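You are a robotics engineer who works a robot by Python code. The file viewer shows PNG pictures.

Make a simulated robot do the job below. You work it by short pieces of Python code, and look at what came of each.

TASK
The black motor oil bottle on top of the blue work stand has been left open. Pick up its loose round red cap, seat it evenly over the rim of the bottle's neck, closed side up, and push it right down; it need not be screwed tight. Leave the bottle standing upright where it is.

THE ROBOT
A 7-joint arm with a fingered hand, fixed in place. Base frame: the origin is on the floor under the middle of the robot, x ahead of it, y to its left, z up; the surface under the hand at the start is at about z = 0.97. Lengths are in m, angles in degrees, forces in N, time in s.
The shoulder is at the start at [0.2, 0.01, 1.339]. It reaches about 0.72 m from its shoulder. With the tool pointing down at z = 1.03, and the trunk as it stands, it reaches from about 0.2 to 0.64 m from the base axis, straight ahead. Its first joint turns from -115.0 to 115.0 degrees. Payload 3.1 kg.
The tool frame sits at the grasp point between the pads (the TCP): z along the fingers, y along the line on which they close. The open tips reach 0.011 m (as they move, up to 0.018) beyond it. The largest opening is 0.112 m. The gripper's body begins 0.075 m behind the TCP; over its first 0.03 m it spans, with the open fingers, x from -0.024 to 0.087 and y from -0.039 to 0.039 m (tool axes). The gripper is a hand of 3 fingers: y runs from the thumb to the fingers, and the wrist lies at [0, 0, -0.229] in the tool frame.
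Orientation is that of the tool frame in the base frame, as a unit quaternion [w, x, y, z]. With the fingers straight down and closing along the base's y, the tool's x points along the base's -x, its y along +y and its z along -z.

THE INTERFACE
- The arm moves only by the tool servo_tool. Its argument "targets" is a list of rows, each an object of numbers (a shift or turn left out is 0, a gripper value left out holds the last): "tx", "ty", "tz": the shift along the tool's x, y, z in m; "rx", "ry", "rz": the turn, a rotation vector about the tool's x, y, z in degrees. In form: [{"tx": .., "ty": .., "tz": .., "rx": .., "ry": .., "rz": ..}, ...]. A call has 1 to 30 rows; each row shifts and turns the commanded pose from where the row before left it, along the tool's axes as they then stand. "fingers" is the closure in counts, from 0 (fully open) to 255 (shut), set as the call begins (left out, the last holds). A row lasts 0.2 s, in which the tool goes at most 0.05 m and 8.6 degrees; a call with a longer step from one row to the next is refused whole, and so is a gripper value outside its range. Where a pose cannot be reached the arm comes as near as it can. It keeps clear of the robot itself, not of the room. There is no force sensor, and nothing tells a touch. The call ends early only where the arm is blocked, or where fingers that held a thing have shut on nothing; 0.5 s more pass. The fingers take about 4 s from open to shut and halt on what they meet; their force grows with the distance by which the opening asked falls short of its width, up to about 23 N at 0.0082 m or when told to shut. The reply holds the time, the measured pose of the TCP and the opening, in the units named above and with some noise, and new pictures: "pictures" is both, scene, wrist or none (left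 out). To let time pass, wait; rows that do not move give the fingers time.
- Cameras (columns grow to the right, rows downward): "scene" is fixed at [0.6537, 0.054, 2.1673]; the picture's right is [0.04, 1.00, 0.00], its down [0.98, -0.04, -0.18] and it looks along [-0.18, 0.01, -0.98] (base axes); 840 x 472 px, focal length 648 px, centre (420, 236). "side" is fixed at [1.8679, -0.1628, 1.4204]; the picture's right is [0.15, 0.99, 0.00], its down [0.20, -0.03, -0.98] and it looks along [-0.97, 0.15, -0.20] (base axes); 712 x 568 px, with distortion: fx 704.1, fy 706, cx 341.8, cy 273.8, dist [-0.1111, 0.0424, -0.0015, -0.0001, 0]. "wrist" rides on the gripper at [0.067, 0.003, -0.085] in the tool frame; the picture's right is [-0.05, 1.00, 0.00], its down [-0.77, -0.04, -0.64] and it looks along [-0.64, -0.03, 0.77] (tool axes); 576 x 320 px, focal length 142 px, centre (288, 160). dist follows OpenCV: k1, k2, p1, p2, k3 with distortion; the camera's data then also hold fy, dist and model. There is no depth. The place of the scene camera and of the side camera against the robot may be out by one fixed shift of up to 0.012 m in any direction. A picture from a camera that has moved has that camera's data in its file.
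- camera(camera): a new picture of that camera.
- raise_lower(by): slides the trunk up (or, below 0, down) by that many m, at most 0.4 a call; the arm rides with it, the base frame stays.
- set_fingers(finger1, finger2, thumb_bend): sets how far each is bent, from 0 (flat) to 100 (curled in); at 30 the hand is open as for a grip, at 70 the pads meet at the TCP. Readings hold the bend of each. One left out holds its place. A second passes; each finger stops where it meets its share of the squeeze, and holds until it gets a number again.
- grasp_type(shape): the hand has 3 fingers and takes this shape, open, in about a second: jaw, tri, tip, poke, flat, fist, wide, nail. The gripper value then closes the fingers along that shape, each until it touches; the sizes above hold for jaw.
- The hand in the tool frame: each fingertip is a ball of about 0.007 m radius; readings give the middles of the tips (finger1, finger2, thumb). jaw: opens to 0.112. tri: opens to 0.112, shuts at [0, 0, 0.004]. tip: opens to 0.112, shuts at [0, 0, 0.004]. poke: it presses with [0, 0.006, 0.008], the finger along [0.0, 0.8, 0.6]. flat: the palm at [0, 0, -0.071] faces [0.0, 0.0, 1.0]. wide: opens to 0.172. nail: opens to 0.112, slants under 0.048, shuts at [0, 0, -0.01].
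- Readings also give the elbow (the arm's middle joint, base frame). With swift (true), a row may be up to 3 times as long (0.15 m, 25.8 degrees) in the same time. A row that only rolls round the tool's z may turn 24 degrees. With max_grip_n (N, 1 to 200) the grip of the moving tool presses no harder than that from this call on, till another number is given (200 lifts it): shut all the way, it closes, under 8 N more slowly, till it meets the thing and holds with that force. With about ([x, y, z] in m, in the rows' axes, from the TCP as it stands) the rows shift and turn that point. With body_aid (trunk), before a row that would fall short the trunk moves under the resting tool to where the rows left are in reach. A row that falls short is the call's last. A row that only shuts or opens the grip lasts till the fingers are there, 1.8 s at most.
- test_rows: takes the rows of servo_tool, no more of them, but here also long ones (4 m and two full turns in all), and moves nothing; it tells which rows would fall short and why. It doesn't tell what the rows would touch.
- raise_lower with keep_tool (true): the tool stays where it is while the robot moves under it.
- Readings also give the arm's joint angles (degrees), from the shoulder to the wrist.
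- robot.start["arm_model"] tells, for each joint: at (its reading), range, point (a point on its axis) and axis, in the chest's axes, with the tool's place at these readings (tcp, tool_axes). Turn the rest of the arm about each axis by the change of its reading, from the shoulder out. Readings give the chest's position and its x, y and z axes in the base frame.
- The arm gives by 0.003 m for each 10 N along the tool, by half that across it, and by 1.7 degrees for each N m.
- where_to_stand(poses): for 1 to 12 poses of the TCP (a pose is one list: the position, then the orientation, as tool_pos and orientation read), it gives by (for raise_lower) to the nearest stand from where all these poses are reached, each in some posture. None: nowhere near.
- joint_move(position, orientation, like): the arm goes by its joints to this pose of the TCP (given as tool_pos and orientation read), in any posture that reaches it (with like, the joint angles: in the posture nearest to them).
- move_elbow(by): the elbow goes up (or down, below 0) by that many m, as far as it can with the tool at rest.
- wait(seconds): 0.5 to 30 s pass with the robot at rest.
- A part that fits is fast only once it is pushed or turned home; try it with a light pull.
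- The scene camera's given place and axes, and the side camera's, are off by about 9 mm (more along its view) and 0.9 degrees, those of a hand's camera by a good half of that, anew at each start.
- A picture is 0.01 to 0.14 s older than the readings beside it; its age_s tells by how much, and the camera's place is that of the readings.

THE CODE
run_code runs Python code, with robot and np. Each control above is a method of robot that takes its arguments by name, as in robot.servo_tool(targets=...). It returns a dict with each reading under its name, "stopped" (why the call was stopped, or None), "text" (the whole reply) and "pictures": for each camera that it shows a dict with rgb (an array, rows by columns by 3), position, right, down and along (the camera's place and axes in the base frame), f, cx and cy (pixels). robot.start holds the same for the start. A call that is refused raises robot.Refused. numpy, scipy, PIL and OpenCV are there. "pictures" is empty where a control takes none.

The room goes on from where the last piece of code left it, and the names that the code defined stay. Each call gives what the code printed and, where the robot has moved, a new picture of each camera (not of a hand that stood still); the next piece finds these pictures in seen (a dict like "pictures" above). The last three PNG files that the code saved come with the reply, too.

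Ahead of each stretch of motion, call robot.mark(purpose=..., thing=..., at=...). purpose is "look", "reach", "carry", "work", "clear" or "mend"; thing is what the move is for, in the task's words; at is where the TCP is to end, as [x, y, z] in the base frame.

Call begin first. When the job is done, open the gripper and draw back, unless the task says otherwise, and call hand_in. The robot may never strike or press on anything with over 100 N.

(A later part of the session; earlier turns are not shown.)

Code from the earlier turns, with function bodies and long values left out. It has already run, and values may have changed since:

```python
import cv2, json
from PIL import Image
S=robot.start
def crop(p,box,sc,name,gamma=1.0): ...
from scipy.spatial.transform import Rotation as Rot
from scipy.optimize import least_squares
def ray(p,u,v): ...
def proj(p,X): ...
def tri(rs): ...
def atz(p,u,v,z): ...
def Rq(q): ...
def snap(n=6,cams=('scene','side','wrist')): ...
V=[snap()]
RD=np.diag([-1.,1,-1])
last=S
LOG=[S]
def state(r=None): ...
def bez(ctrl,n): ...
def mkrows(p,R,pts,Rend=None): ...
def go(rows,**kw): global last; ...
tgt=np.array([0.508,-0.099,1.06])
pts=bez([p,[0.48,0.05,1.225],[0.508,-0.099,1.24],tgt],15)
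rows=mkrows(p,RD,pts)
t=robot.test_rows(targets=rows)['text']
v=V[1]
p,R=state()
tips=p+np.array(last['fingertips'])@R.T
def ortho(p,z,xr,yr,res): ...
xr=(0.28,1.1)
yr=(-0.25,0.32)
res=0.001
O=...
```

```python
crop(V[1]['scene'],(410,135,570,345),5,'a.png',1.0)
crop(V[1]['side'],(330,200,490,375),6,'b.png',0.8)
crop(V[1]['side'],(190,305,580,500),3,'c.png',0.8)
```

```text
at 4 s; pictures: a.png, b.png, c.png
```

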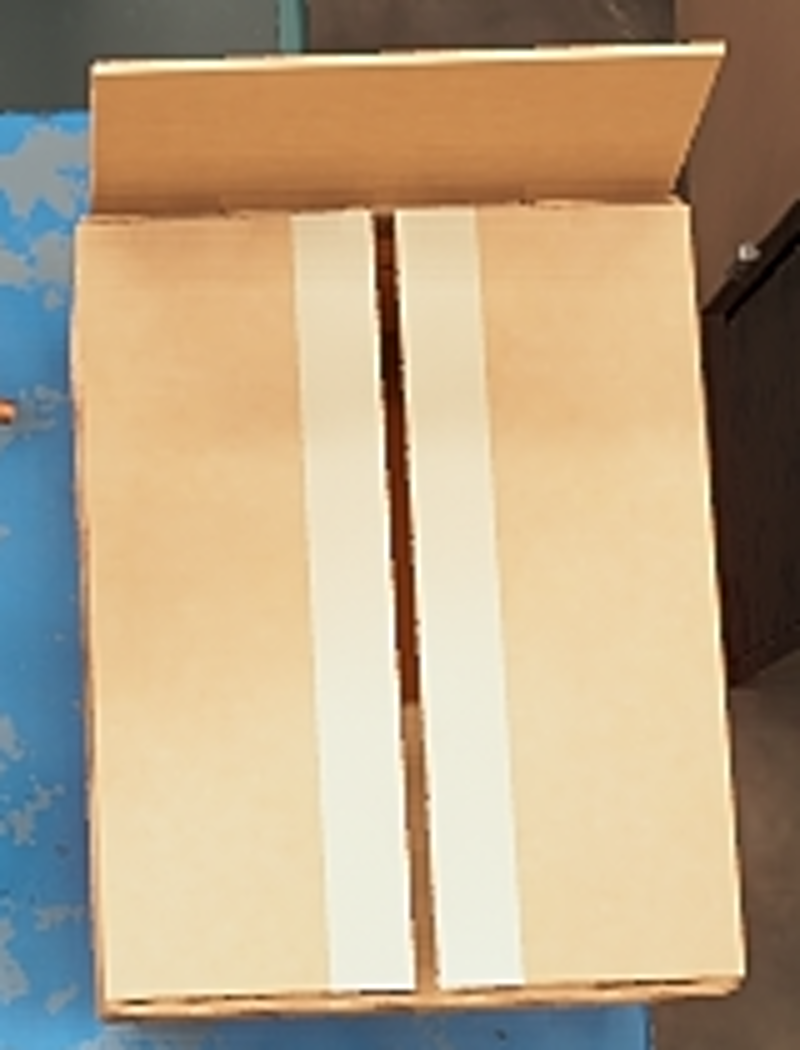

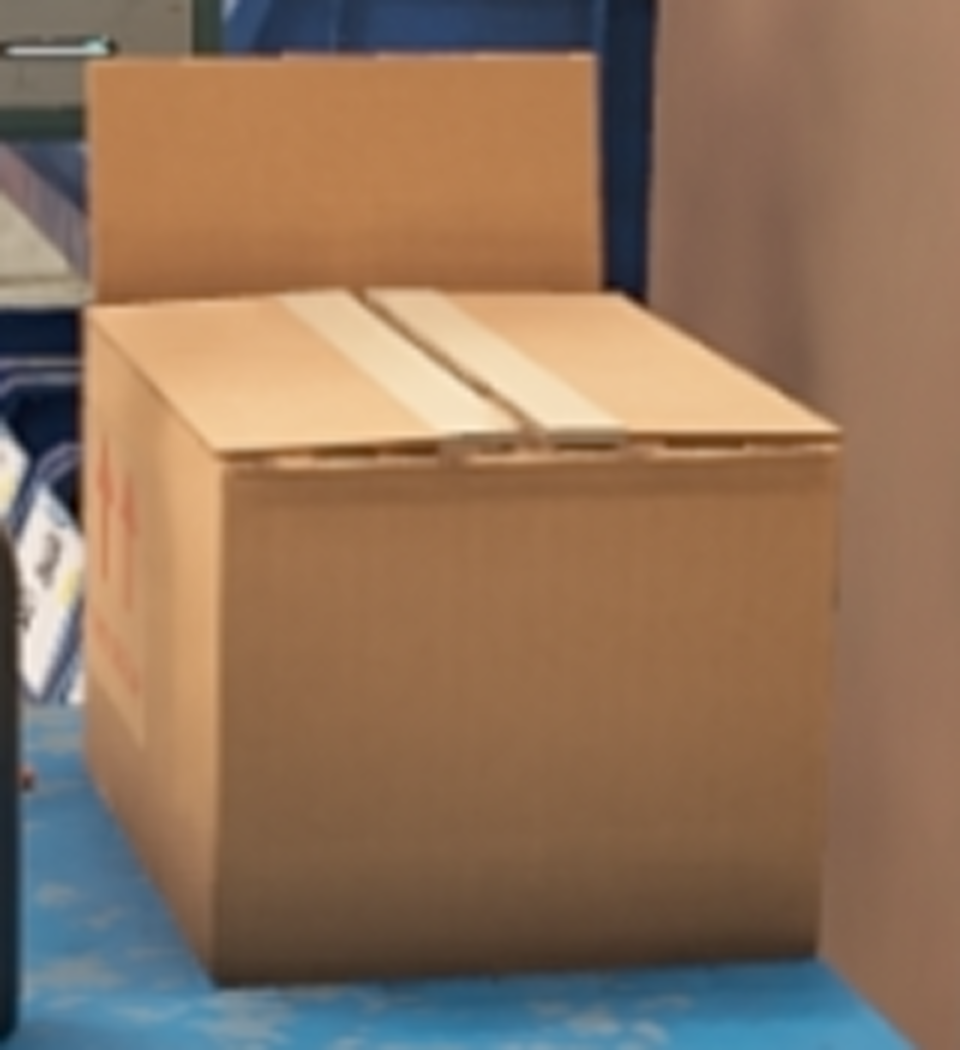

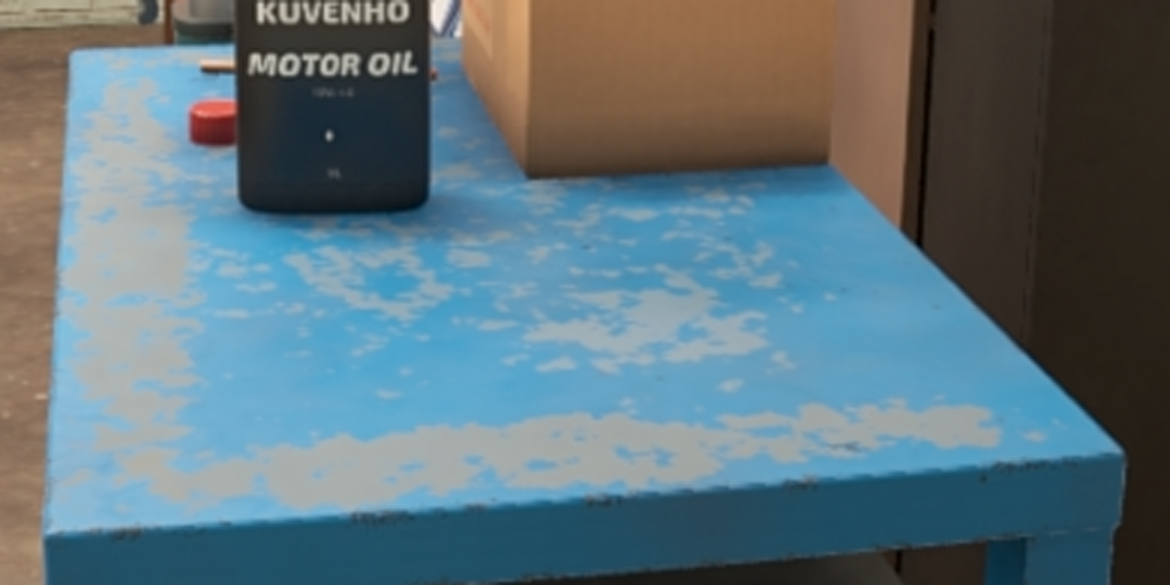

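```python
CT=np.array([0.0668,0.0028,-0.0853])
_M=np.array([[-0.0488,0.9988,0.0004],[-0.7715,-0.0375,-0.635],[-0.6342,-0.0313,0.7725]]).T
u_,s_,vt_=np.linalg.svd(_M);CR=u_@vt_
def camR(c): 
    u,s,vt=np.linalg.svd(np.stack([c['right'],c['down'],c['along']],1));return u@vt
def mk(c,pos,M):
    q=dict(c);q['position']=pos;q['right'],q['down'],q['along']=M.T;return q
def toolpose(i):
    w=V[i];p,R=state(w['r']);R2=camR(w['wrist'])@CR.T;p2=w['wrist']['position']-R2@CT
    return (p+p2)/2,Rot.from_matrix([R,R2]).mean().as_matrix()
def feat(im):
    f=(im[...,0]/(im[...,2]+10)).astype(np.float32)
    return cv2.GaussianBlur(f,(0,0),1.2)
def tablemask(im):
    return ((im[...,2]>105)&(im[...,2]>im[...,0]-14)&(im[...,0]<215))
def match(cA,zA,cB,zB,shift=(0,0),srch=12,h=16,step=22,thr=0.8):
    A=ortho(cA,zA,xr,yr,res);B=ortho(cB,zB,xr,yr,res);fa,fb=feat(A),feat(B);ma,mb=tablemask(A),tablemask(B);out=[]
    for i in range(40,A.shape[0]-60,step):
        for j in range(56,A.shape[1]-60,step):
            i2,j2=i+shift[0],j+shift[1]
            if ma[i-h:i+h+1,j-h:j+h+1].mean()<0.995 or mb[i2-h:i2+h+1,j2-h:j2+h+1].mean()<0.995: continue
            T=fa[i-h:i+h+1,j-h:j+h+1]
            if T.std()<0.04: continue
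            C=cv2.matchTemplate(fb[i2-h-srch:i2+h+srch+1,j2-h-srch:j2+h+srch+1],T,cv2.TM_CCOEFF_NORMED)
            a,b=np.unravel_index(C.argmax(),C.shape)
            if C.max()<thr or a in(0,2*srch) or b in(0,2*srch): continue
            da=(C[a-1,b]-C[a+1,b])/(2*(C[a-1,b]-2*C[a,b]+C[a+1,b]));db=(C[a,b-1]-C[a,b+1])/(2*(C[a,b-1]-2*C[a,b]+C[a,b+1]))
            XA=[xr[0]+i*res,yr[0]+j*res,zA];XB=[xr[0]+(i2+a+da-srch)*res,yr[0]+(j2+b+db-srch)*res,zB]
            out.append((proj(cA,XA)[0],proj(cB,XB)[0]))
    return np.array(out)
TM={}
TM['w1']=match(V[0]['scene'],0.97,V[1]['wrist'],0.97,(-2,18))
TM['w0']=match(V[0]['scene'],0.97,V[0]['wrist'],0.97,(-4,24),thr=0.75)
TM['side']=match(V[0]['scene'],0.97,V[0]['side'],0.985,(0,3),srch=16,thr=0.75)
print({k:len(v) for k,v in TM.items()})
sc=lambda x,y:('scene',410+x/5,135+y/5); sd=lambda x,y:('side',330+x/6,200+y/6); w0=lambda x,y:('w0',x/3,y/3)
PT={'flapL':[sc(92,66),sd(87,59)],'flapR':[sc(725,45),sd(596,53)],
'bL':[sc(78,222),sd(88,310),w0(286,110)],'bR':[sc(689,205),sd(620,293),w0(1090,73)],
't1':[sc(292,213),sd(276,295),w0(551,96)],'t2':[sc(372,211),sd(347,290),w0(657,90)],'t3':[sc(396,210),sd(363,290),w0(689,90)],'t4':[sc(476,208),sd(432,290),w0(798,85)],
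'f1':[sc(331,990),sd(437,436),w0(752,641)],'f2':[sc(415,988),sd(520,430),w0(795,643)],'f3':[sc(440,987),sd(541,430),w0(806,642)],'f4':[sc(525,984),sd(624,429),w0(851,640)],
'fL':[sc(106,994),sd(216,451)],'fR':[sc(745,974),sd(841,430),w0(968,634)],
'rod':[('scene',322.3,199.8),('side',235+153/7,245+573/7),w0(233,97)],
'cap':[('scene',295+236/8,255+196/8),('w0',110+192/6,95+180/6),('w1',220+524/7,85+252/7)],
'neck':[('scene',295+450/8,255+783/8),('w0',110+203/6,95+866/6),('side',235+457/7,245+99/7)],
'tFR':[('side',190+1124/3,305+453/3),w0(915,675)],
}
# points on the hand: (camera, view, tip index, u, v, sigma)
TP=[('w0',0,2,170+190/4,110+174/4,1),('w0',0,0,170+827/4,110+112/4,1),('w0',0,1,170+790/4,110+190/4,1.5),
('w1',1,2,243.9,151.9,.7),('w1',1,0,349,139,.7),('w1',1,1,343.3,158.3,.7),
('side',0,2,370+165/8,150+668/8,.6),('side',0,1,370+643/8,150+668/8,.6),('side',1,2,215+171/7,220+627/7,.6),
('scene',0,2,470+98/8,170+385/8,1.0)]
# unknown points that ride on the tool
HP={'blkTL':[('side',0,370+430/8,150+208/8),('side',1,215+298/7,220+213/7),('scene',0,470+528/8,170+476/8),('scene',1,280+268/12,235+668/12)],
'blkTR':[('side',0,370+487/8,150+208/8),('side',1,215+347/7,220+213/7),('scene',0,470+608/8,170+473/8),('scene',1,280+380/12,235+664/12)]}
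def cams(x):
    out={'scene':mk(V[0]['scene'],V[0]['scene']['position']+x[0:3],Rot.from_rotvec(x[3:6]).as_matrix()@camR(V[0]['scene'])),
         'side':mk(V[0]['side'],V[0]['side']['position']+x[6:9],Rot.from_rotvec(x[9:12]).as_matrix()@camR(V[0]['side']))}
    T=[]
    for i in range(len(V)):
        p,R=TPs[i];e=x[22+6*i:28+6*i];p=p+e[:3];R=Rot.from_rotvec(e[3:]).as_matrix()@R;T.append((p,R))
        out['w%d'%i]=mk(V[i]['wrist'],p+R@(CT+x[12:15]),R@Rot.from_rotvec(x[15:18]).as_matrix()@CR)
    return out,T
def planepts(c,uv,z):
    d=((uv[:,0]-c['cx'])/c['f'])[:,None]*c['right']+((uv[:,1]-c['cy'])/c['f'])[:,None]*c['down']+c['along']
    return c['position']+d*((z-c['position'][2])/d[:,2])[:,None]
def resid(x,verbose=False):
    C,T=cams(x);n0=22+6*len(V);r=[x[0:3]/.009,x[3:6]/.012,x[6:9]/.009,x[9:12]/.012,x[12:15]/.004,x[15:18]/.007,[x[18]/.006,x[19]/.003,x[20]/.002,x[21]/.003]]
    for i in range(len(V)): r+= [x[22+6*i:25+6*i]/.0005,x[25+6*i:28+6*i]/.0015]
    z=0.97+x[18]
    for k,m in TM.items():
        e=(proj(C[k],planepts(C['scene'],m[:,0],z))-m[:,1]);r.append(e.ravel()/0.6)
        if verbose: print(k,len(e),e.mean(0),e.std(0))
    for j,(k,obs) in enumerate(PT.items()):
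        X=x[n0+3*j:n0+3*j+3];e=np.concatenate([proj(C[c],X)[0]-(u,v) for c,u,v in obs]);r.append(e/0.5)
        if verbose: print(k,X,e.round(1))
    n0+=3*len(PT)
    for j,(k,obs) in enumerate(HP.items()):
        X=x[n0+3*j:n0+3*j+3];e=np.concatenate([proj(C[c],T[i][0]+T[i][1]@X)[0]-(u,v) for c,i,u,v in obs]);r.append(e/0.5)
        if verbose: print(k,X,e.round(1))
    for c,i,t,u,v,s in TP:
        X=np.array(V[i]['r']['fingertips'][t]);X[0]=[.01,-.01,0][t];X[1]-=np.sign(X[1])*x[19];X[2]+=x[20]
        e=proj(C[c],T[i][0]+T[i][1]@X)[0]-(u,v);r.append(e/s)
        if verbose: print(c,i,t,e.round(1))
    return np.concatenate(r)
def BA(verbose=True):
    global TPs,XS,C,T,PX,COV
    TPs=[toolpose(i) for i in range(len(V))]
    x=np.zeros(22+6*len(V));C0,_=cams(x)
    x=np.concatenate([x]+[tri([ray(C0[c],u,v) for c,u,v in o])[0] for o in PT.values()]+[np.array([-0.04,0,-0.1]) for k in HP])
    s=least_squares(resid,x,loss='soft_l1',f_scale=1.5,x_scale=0.005,max_nfev=60)
    XS=s.x;C,T=cams(XS);resid(XS,verbose);COV=np.linalg.inv(s.jac.T@s.jac);sg=np.sqrt(np.diag(COV))
    n0=22+6*len(V);PX={k:XS[n0+3*j:n0+3*j+3] for j,k in enumerate(PT)}
    print('par',XS[:22],'\nsd',sg[:22])
    for k in('cap','neck'):
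        j=list(PT).index(k);print(k,PX[k],sg[n0+3*j:n0+3*j+3])
    print([t[0] for t in T])
BA()
```

```text
{'w1': 85, 'w0': 38, 'side': 179}
w1 85 [-0.0072 -0.0224] [0.2514 0.2085]
w0 38 [-0.0228 -0.0067] [0.2814 0.2706]
side 179 [-0.0009 -0.0036] [0.2805 0.165 ]
flapL [0.3455 0.0925 1.2303] [ 0.1  0.  -0.2 -0. ]
flapR [0.3454 0.2858 1.2302] [ 0.2  0.  -0.3  0. ]
bL [0.3713 0.0889 1.1422] [ 0.1  0.6 -0.3 -0.3  0.  -0.2]
bR [0.3716 0.29   1.1432] [-0.2 -0.1 -0.4  0.2  0.2  0.1]
t1 [0.3712 0.1592 1.1457] [ 0.2  0.4 -0.2 -0.1 -0.  -0.1]
t2 [0.3712 0.1857 1.1468] [ 0.3  0.  -0.3  0.1 -0.   0. ]
t3 [0.3714 0.1932 1.1466] [ 0.1  0.2  0.4  0.1 -0.1 -0.1]
t4 [0.3714 0.2194 1.1462] [-0.   0.1  0.4  0.  -0.1 -0.1]
f1 [0.6231 0.1579 1.145 ] [-0.5 -0.1  0.1 -0.   0.5  0.1]
f2 [0.6236 0.1844 1.1463] [-0.3 -0.   0.1 -0.1  0.2  0. ]
f3 [0.6234 0.1916 1.1461] [-0.8 -0.1  0.3 -0.   0.4  0.1]
f4 [0.6234 0.2189 1.1454] [-0.6 -0.2  0.5  0.1  0.1  0.2]
fL [0.6218 0.0879 1.1419] [ 0.1  0.  -0.1  0. ]
fR [0.6227 0.2901 1.143 ] [ 0.1 -0.2  0.3  0.1 -0.5  0.1]
rod [ 0.3552 -0.105   0.9758] [-0.5 -1.5 -0.2 -0.9  0.7  0.1]
cap [ 0.5113 -0.0995  0.9879] [ 0.2 -0.2  0.1 -0.1 -0.2  0.2]
neck [ 0.6464 -0.0357  1.179 ] [-0.4 -0.3  0.2  0.4  0.2  0.3]
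tFR [1.0403 0.2917 0.9666] [ 0. -0. -0. -0.]
blkTL [-0.044  -0.0075 -0.1187] [ 0.6 -0.1 -0.6  0.3  0.3 -0.2 -0.2  0.1]
blkTR [-0.044   0.0064 -0.1185] [ 0.1  0.  -0.2  0.2  0.5 -0.2 -0.4  0.1]
w0 0 2 [ 0.4 -0.8]
w0 0 0 [-1.2 -0.8]
w0 0 1 [-1.  0.]
w1 1 2 [-0.6  0.3]
w1 1 0 [ 0.2 -0.2]
w1 1 1 [1.  1.2]
side 0 2 [0.3 0.7]
side 0 1 [-0.7  0.6]
side 1 2 [-0.1 -0.9]
scene 0 2 [ 1.1 -0.2]
par [-0.0028  0.0056  0.0084  0.0091 -0.0013  0.001   0.0028  0.0024 -0.0083
  0.0053 -0.0051 -0.0044  0.0011 -0.0059 -0.0039 -0.     -0.0016 -0.0122
 -0.001  -0.0001  0.0007 -0.    ] 
sd [0.003  0.0023 0.0029 0.0019 0.0026 0.0022 0.0032 0.0032 0.0023 0.0008
 0.0008 0.0023 0.0006 0.0004 0.0019 0.0016 0.0016 0.0023 0.002  0.0004
 0.0018 0.003 ]
cap [ 0.5113 -0.0995  0.9879] [0.0009 0.0008 0.0022]
neck [ 0.6464 -0.0357  1.179 ] [0.0011 0.0009 0.002 ]
[array([0.448 , 0.2383, 1.1955]), array([ 0.5062, -0.1016,  1.0608])]
at 4 s; pictures: none, as the robot has not moved
```

```python
p,R=T[1]
tgt=np.array([0.5113,-0.0995+0.0005,0.9845])
pts=bez([p,[tgt[0],tgt[1],1.03],[tgt[0],tgt[1],1.01],tgt],6)
robot.mark(purpose='reach',thing='red cap',at=tgt.tolist())
go(mkrows(p,R,pts))
V.append(snap());V[-1]['r']=last
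v=V[-1]
crop(v['side'],(215,280,315,365),9,'b.png',0.7)
crop(v['wrist'],(220,100,380,200),7,'c.png',0.8)
```

```text
t: 5.7
tool_pos: [0.512, -0.0982, 0.9847]
orientation: [0.0, 0.0, 1.0, -0.001]
opening: 0.07
shape: jaw
bend: [45.0, 45.0, 45.0]
fingertips: [[0.0098, 0.0414, 0.0036], [-0.0103, 0.0418, 0.0031], [-0.0003, -0.0424, 0.0041]]
joint angles: [29.3, -24.2, 66.6, 96.0, -0.2, 17.4, -95.0]
elbow: [0.4096, -0.0869, 1.4215]
joints allow a turn about the tool's z of: [280.0, -80.0]
trunk travel left (down, up): [-0.936, 0.054]
chest position: [0.0024, 0.0001, 1.358]
chest axes: [[1.0, 0.0, -0.002], [0.0, 1.0, -0.0003], [0.002, 0.0003, 1.0]]
at 6 s; pictures: scene, wrist, side, b.png, c.png
```

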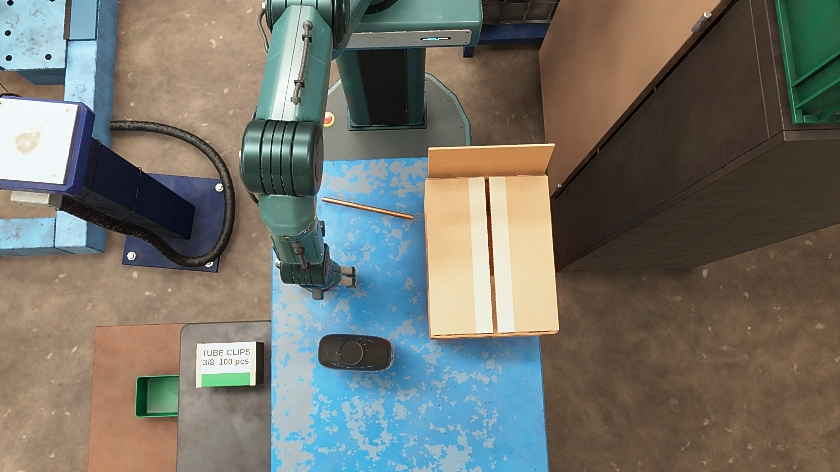

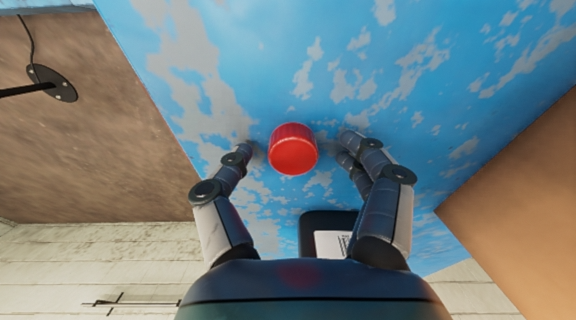

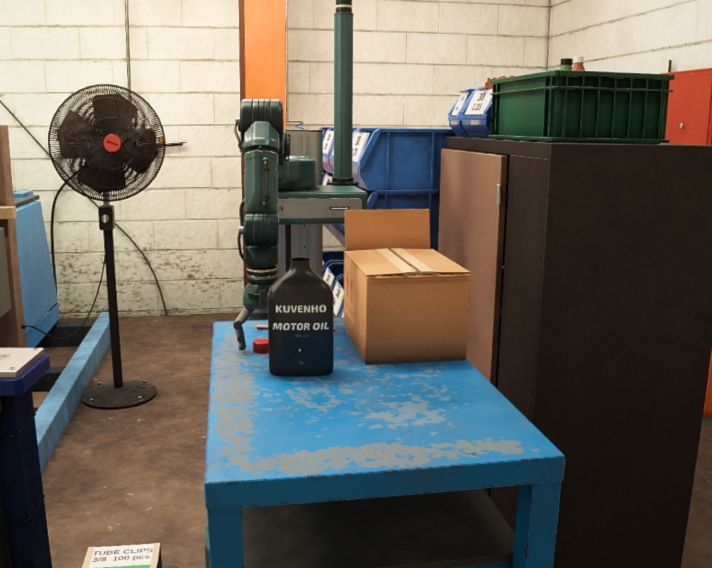

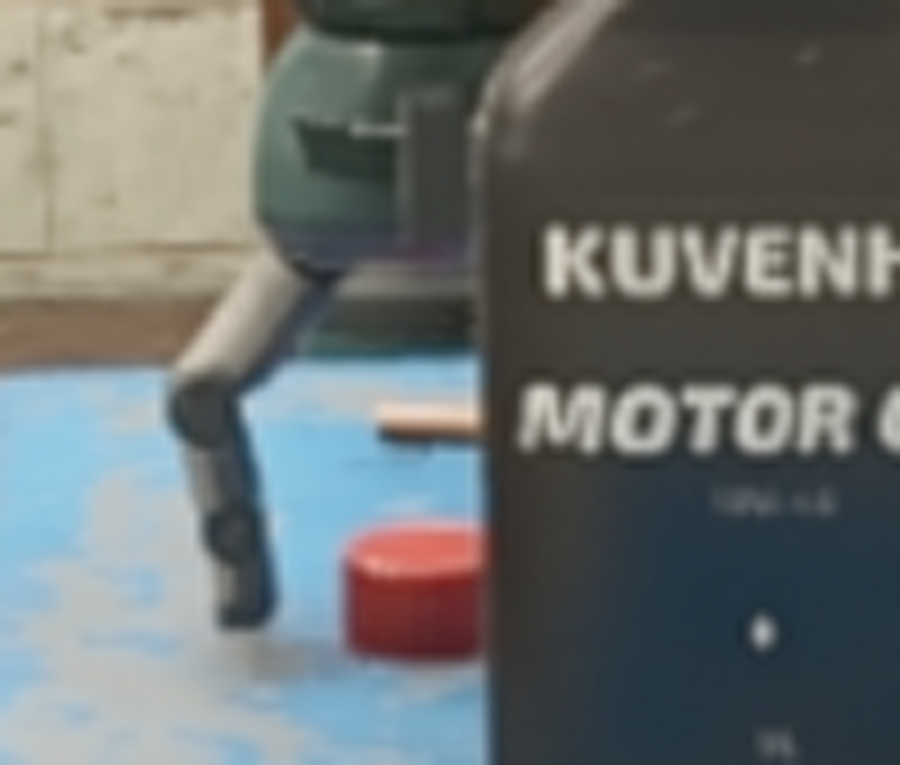

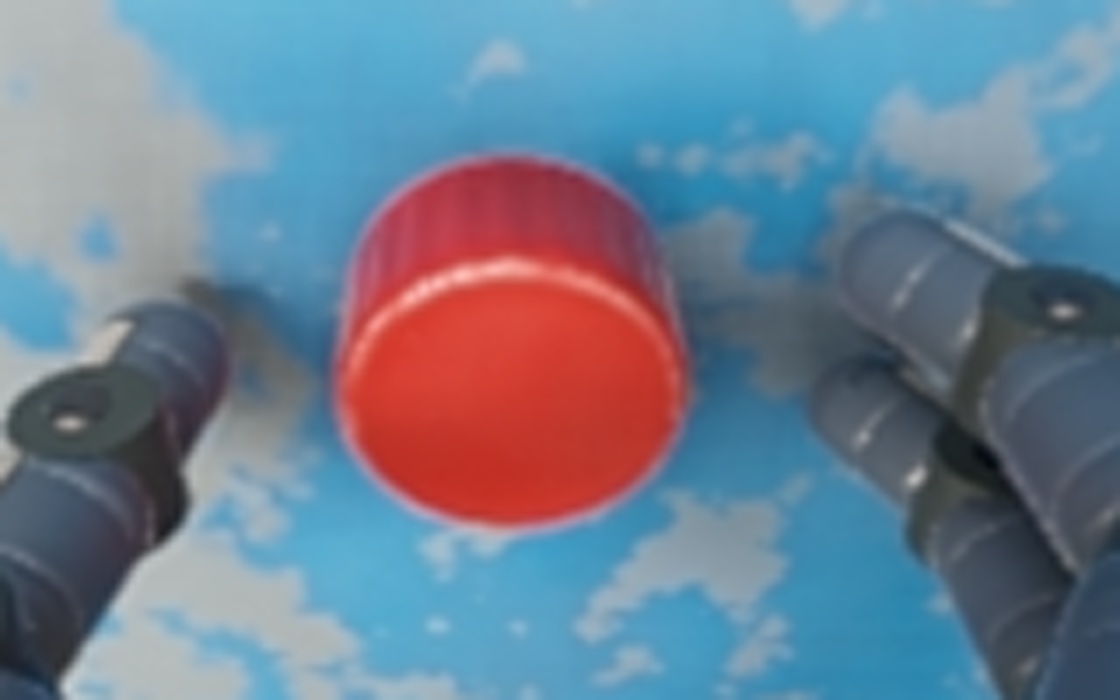

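```python
def newcam(i):
    p,R=toolpose(i);return mk(V[i]['wrist'],p+R@(CT+XS[12:15]),R@Rot.from_rotvec(XS[15:18]).as_matrix()@CR)
zt=0.97+XS[18]
TM['w2']=match(C['scene'],zt,newcam(2),zt,srch=6)
PT['cap'].append(('w2',220+513/7,100+398/7))
TP.append(('side',2,2,215+247/9,280+601/9,.6))
HP['blkTL'].append(('side',2,215+410/9,280+90/9))
BA(False)
def circ(c,r,n=72,R=np.eye(3)):
    a=np.linspace(0,2*np.pi,n,endpoint=False);return np.array(c)+r*np.stack([np.cos(a),np.sin(a),0*a],1)@R.T
def overlay(cam,im,box,s,curves,name,gamma=0.7):
    x0,y0,x1,y1=box
    a=(255*(np.clip(im[y0:y1,x0:x1],0,255)/255)**gamma).astype(np.uint8);a=cv2.resize(a,None,fx=s,fy=s,interpolation=cv2.INTER_CUBIC)
    for X,col in curves:
        for u in (proj(cam,X)-(x0,y0))*s: cv2.circle(a,(int(round(u[0])),int(round(u[1]))),1,col,-1)
    if name: Image.fromarray(a).save(name)
    return a
c=PX['cap'];zt=0.97+XS[18]
cv=[(circ(c,0.0185),(0,255,0)),(circ([c[0],c[1],zt],0.0185),(255,255,0))]
overlay(C['w2'],V[2]['wrist']['rgb'],(250,110,340,190),10,cv,'a.png')
overlay(C['side'],V[2]['side']['rgb'],(230,320,280,365),18,cv,'b.png')
print(T[2][1].T@(c-T[2][0]))
```

```text
par [-0.0038  0.0062  0.0089  0.0085 -0.002   0.0009  0.0032  0.0019 -0.008
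  0.0053 -0.0051 -0.0046  0.0012 -0.006  -0.0041 -0.0001 -0.0013 -0.0127
 -0.0008 -0.0001  0.0008 -0.    ] 
sd [0.0028 0.0022 0.0028 0.0018 0.0024 0.002  0.0027 0.003  0.0022 0.0007
 0.0008 0.0021 0.0005 0.0004 0.0019 0.0012 0.0012 0.0021 0.0019 0.0004
 0.0018 0.003 ]
cap [ 0.5113 -0.0995  0.9887] [0.0008 0.0006 0.0021]
neck [ 0.6462 -0.0358  1.1792] [0.001  0.0008 0.002 ]
[array([0.448 , 0.2383, 1.1955]), array([ 0.5063, -0.1017,  1.0608]), array([ 0.512 , -0.098 ,  0.9848])]
[ 0.0008 -0.0016 -0.0039]
at 6 s; pictures: a.png, b.png
```

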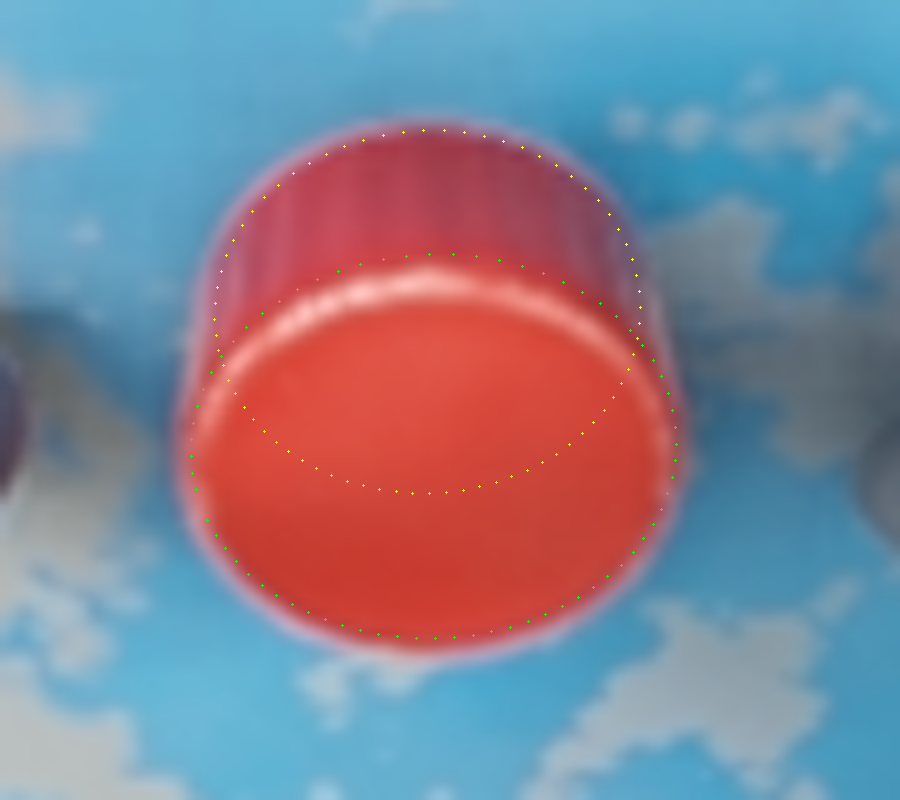

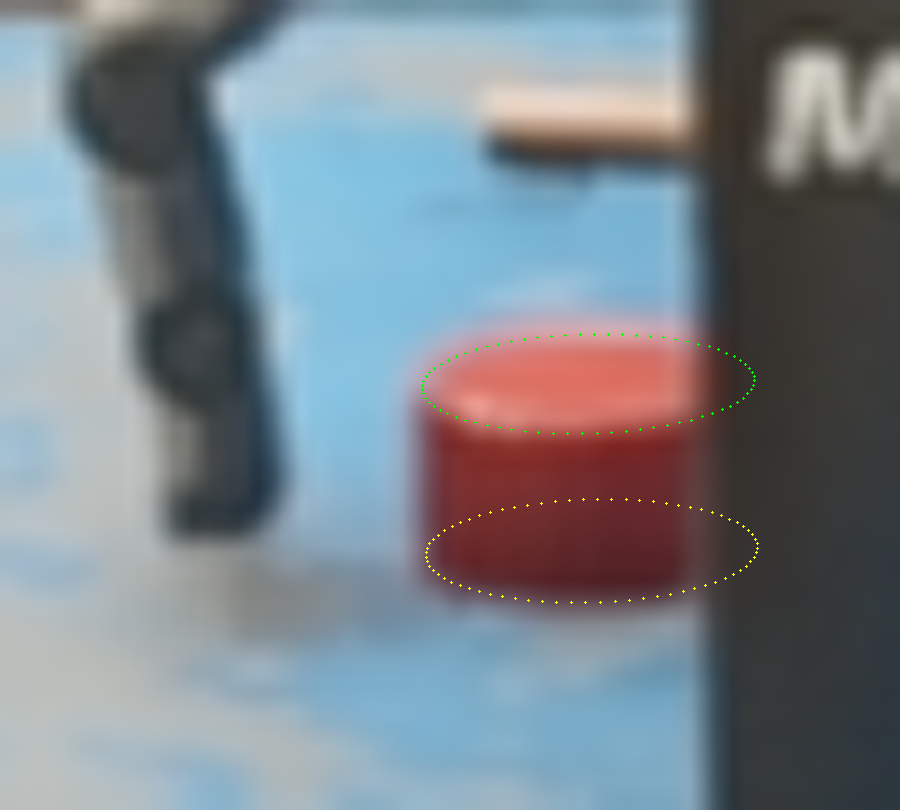

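```python
robot.mark(purpose='reach',thing='red cap',at=[0.5113,-0.0997,0.9848])
go([dict(tx=0.0007,ty=-0.0017)]+[dict(tx=0)]*6,fingers=255)
V.append(snap());V[-1]['r']=last
v=V[-1]
overlay(newcam(3),v['wrist']['rgb'],(230,100,360,200),8,cv,'a.png')
overlay(C['side'],v['side']['rgb'],(230,320,280,365),18,cv,'b.png')
```

```text
t: 7.6
tool_pos: [0.5126, -0.0994, 0.9847]
orientation: [0.0, -0.001, 1.0, -0.001]
opening: 0.0319
shape: jaw
bend: [59.0, 59.0, 57.0]
fingertips: [[0.0096, 0.0215, 0.0045], [-0.0094, 0.022, 0.005], [0.0001, -0.0271, 0.0037]]
joint angles: [29.5, -24.1, 66.5, 96.0, -0.2, 17.5, -95.3]
elbow: [0.408, -0.0937, 1.4214]
joints allow a turn about the tool's z of: [280.0, -80.0]
trunk travel left (down, up): [-0.936, 0.054]
chest position: [0.0022, 0.0001, 1.3581]
chest axes: [[1.0, 0.0, -0.0019], [0.0, 1.0, -0.0002], [0.0019, 0.0002, 1.0]]
at 8 s; pictures: scene, wrist, side, a.png, b.png
```

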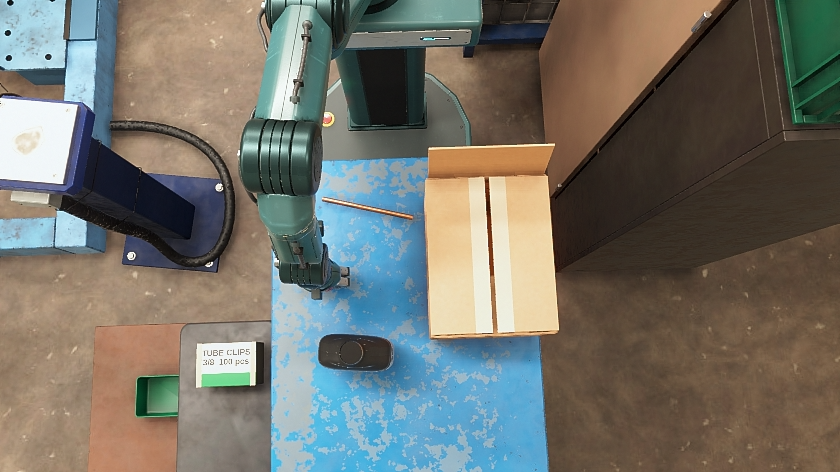

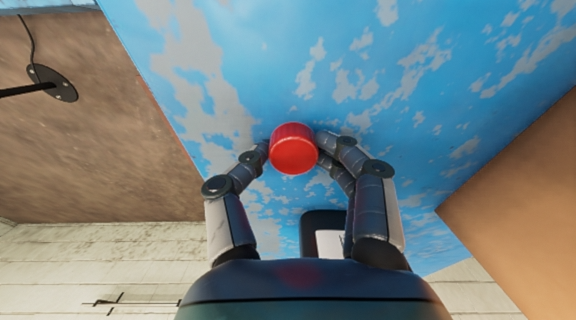

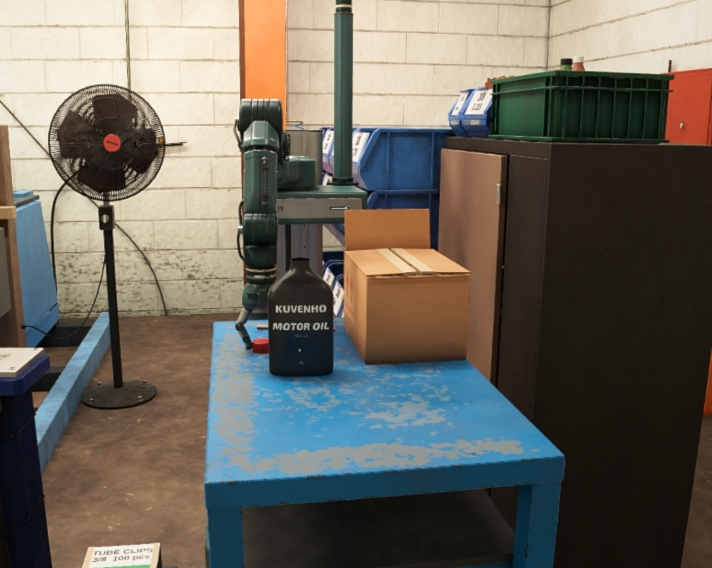

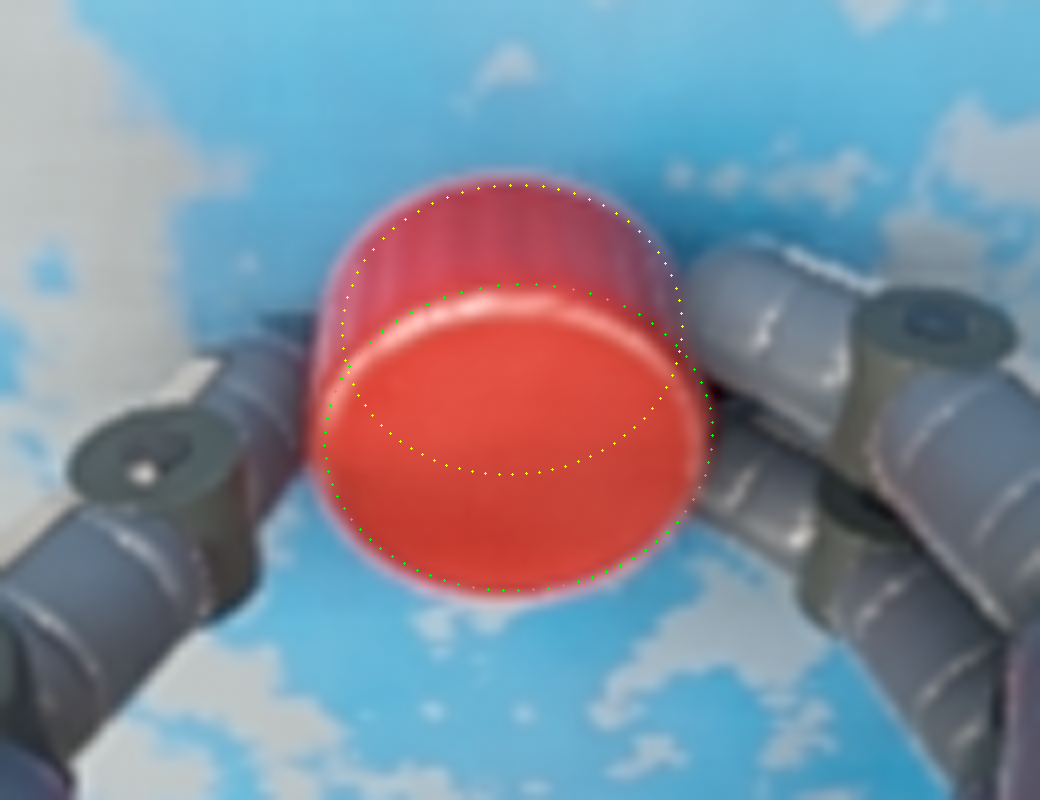

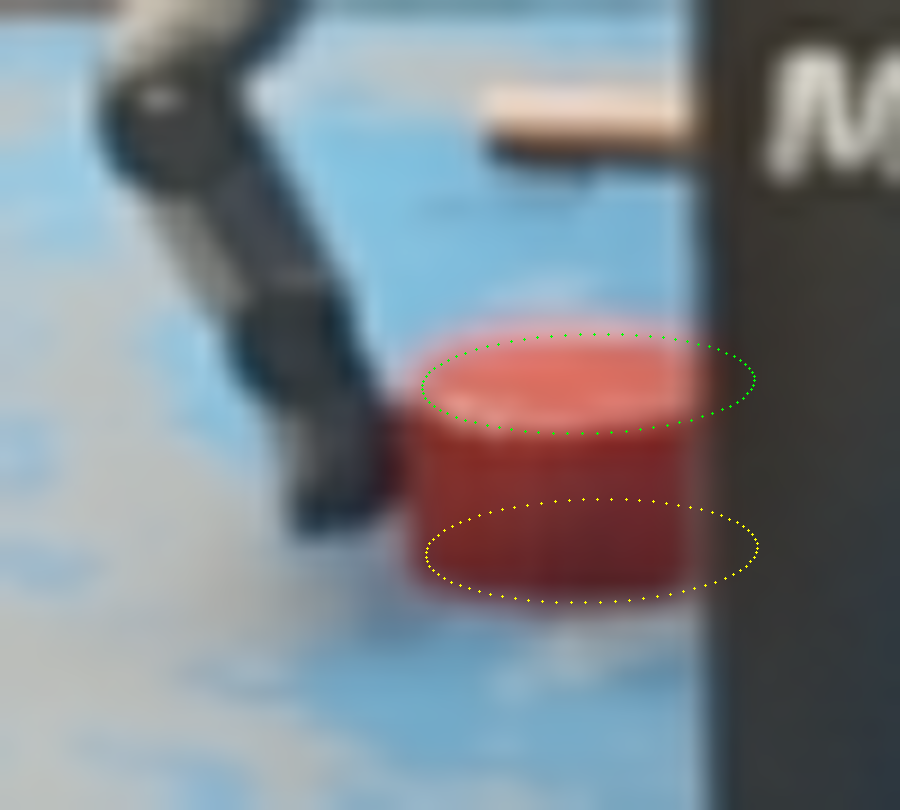

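```python
p,R=toolpose(3)
tgt=np.array([0.6465,-0.0342,1.226])
pts=bez([p,[0.5125,-0.0994,1.17],[0.515,-0.098,1.265],tgt],16)
print(pts)
rows=mkrows(p,R,pts)
t=robot.test_rows(targets=rows)['text'];print(t)
if t.startswith('every'):
    robot.mark(purpose='carry',thing='red cap',at=tgt.tolist())
    go(rows)
    V.append(snap());V[-1]['r']=last;v=V[-1]
    p,R=toolpose(4)
    capT=np.array([0.0006,-0.0015,-0.004])
    cv=[(circ(p+R@capT,0.019),(0,255,0)),(circ(p+R@(capT+[0,0,0.02]),0.019),(255,255,0)),(circ(PX['neck'],0.0168),(0,255,255))]
    overlay(newcam(4),v['wrist']['rgb'],(230,80,360,200),8,cv,'a.png',0.6)
    overlay(C['side'],v['side']['rgb'],(265,210,335,280),14,cv,'b.png')
```

```text
[[ 0.5119 -0.0991  0.9934]
 [ 0.512  -0.0991  1.0103]
 [ 0.5122 -0.0991  1.0357]
 [ 0.5127 -0.0989  1.0611]
 [ 0.5136 -0.0985  1.0865]
 [ 0.5151 -0.0979  1.1118]
 [ 0.5177 -0.0967  1.1371]
 [ 0.5219 -0.0946  1.162 ]
 [ 0.5288 -0.0913  1.1862]
 [ 0.5402 -0.0858  1.2082]
 [ 0.5573 -0.0775  1.2247]
 [ 0.5788 -0.0671  1.2331]
 [ 0.6015 -0.056   1.2345]
 [ 0.6242 -0.045   1.2316]
 [ 0.6391 -0.0378  1.2281]
 [ 0.6465 -0.0342  1.226 ]]
every row is in reach
fingertips at the last pose, as now bent (base frame): [[0.636, -0.014, 1.221], [0.656, -0.014, 1.221], [0.646, -0.063, 1.222]]
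t: 12.0
tool_pos: [0.6456, -0.0372, 1.2259]
orientation: [0.0, -0.001, 1.0, -0.001]
opening: 0.0319
shape: jaw
bend: [60.0, 60.0, 57.0]
fingertips: [[0.0101, 0.0211, 0.0036], [-0.0102, 0.0208, 0.0033], [0.0001, -0.0246, 0.0031]]
joint angles: [11.1, -9.9, 57.3, 41.5, -0.1, 81.2, -91.3]
elbow: [0.4154, -0.0332, 1.4578]
joints allow a turn about the tool's z of: [270.0, -80.0]
trunk travel left (down, up): [-0.936, 0.054]
chest position: [0.0021, 0.0015, 1.3584]
chest axes: [[1.0, 0.0, -0.0023], [0.0, 1.0, -0.0007], [0.0023, 0.0007, 1.0]]
at 12 s; pictures: scene, wrist, side, a.png, b.png
```

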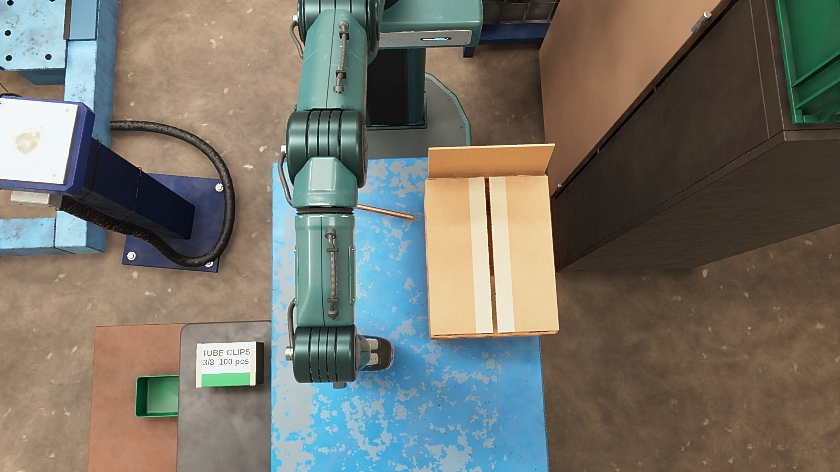

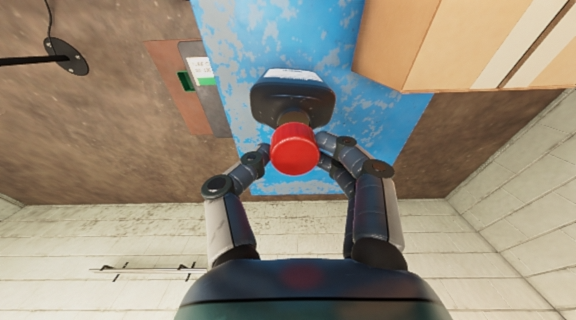

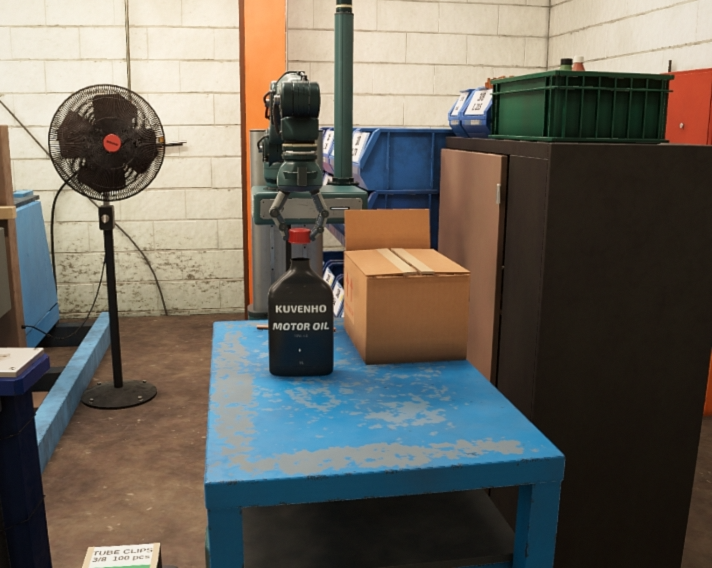

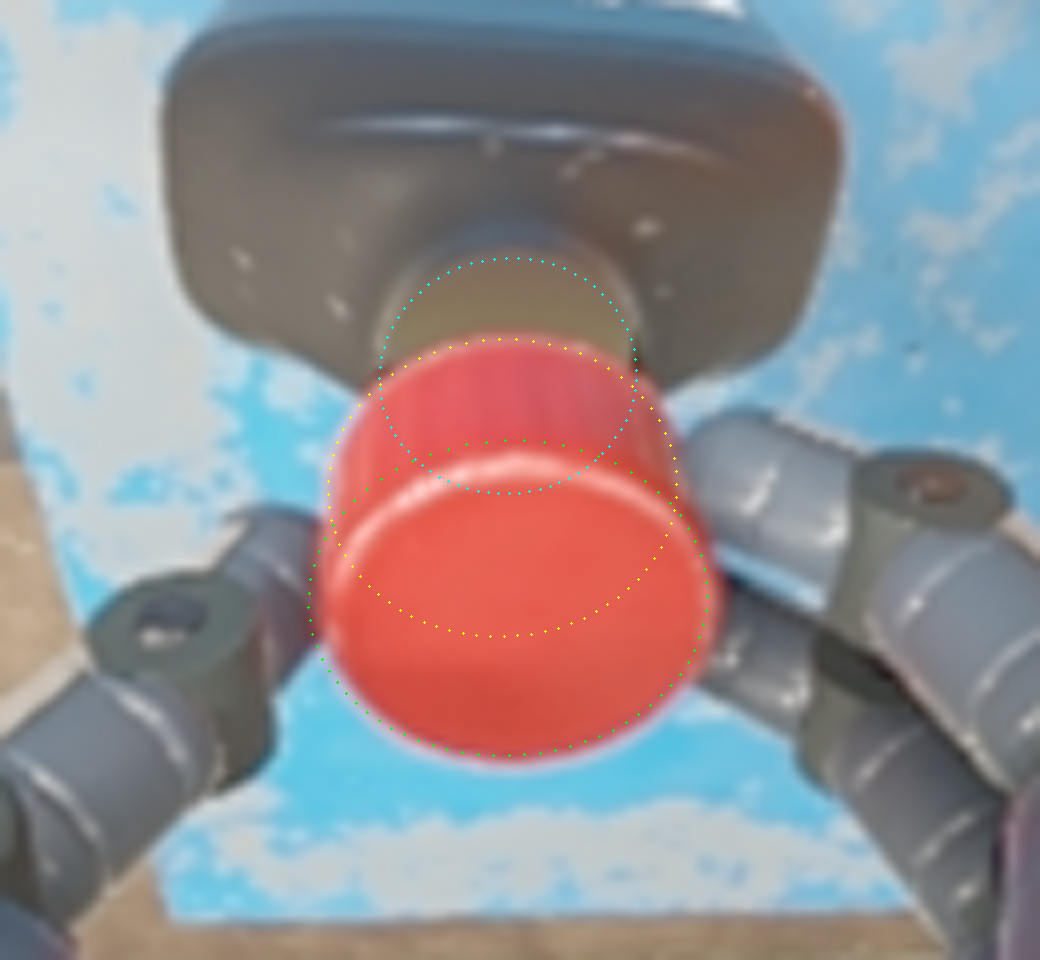

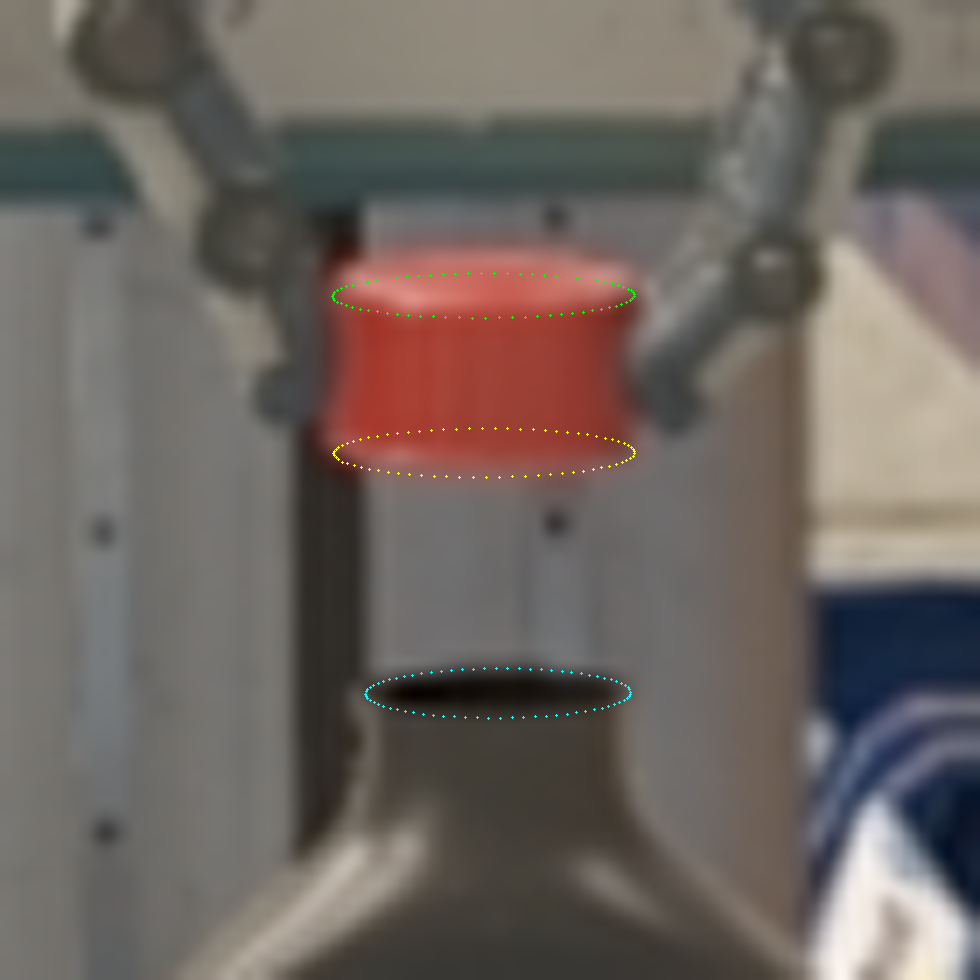

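```python
r4=V[4]['r'];V[4]=snap(14);V[4]['r']=r4;v=V[4]
def enh(im,box,s,lo,hi,gray=False):
    x0,y0,x1,y1=box;a=im[y0:y1,x0:x1].astype(np.float32)
    if gray: a=np.repeat((a@np.array([.299,.587,.114],np.float32))[...,None],3,2)
    a=cv2.resize(a,None,fx=s,fy=s,interpolation=cv2.INTER_CUBIC)
    return np.ascontiguousarray(np.clip((a-lo)/(hi-lo)*255,0,255).astype(np.uint8))
Image.fromarray(enh(v['wrist']['rgb'],(268,100,320,140),20,15,100)).save('a.png')
Image.fromarray(enh(v['side']['rgb'],(260,150,340,280),8,10,170)).save('b.png')
Image.fromarray(np.hstack([enh(V[0]['scene']['rgb'],(333,335,369,371),16,30,140),enh(v['scene']['rgb'],(322,362,358,398),16,20,200)])).save('c.png')
```

```text
at 12 s; pictures: a.png, b.png, c.png
```

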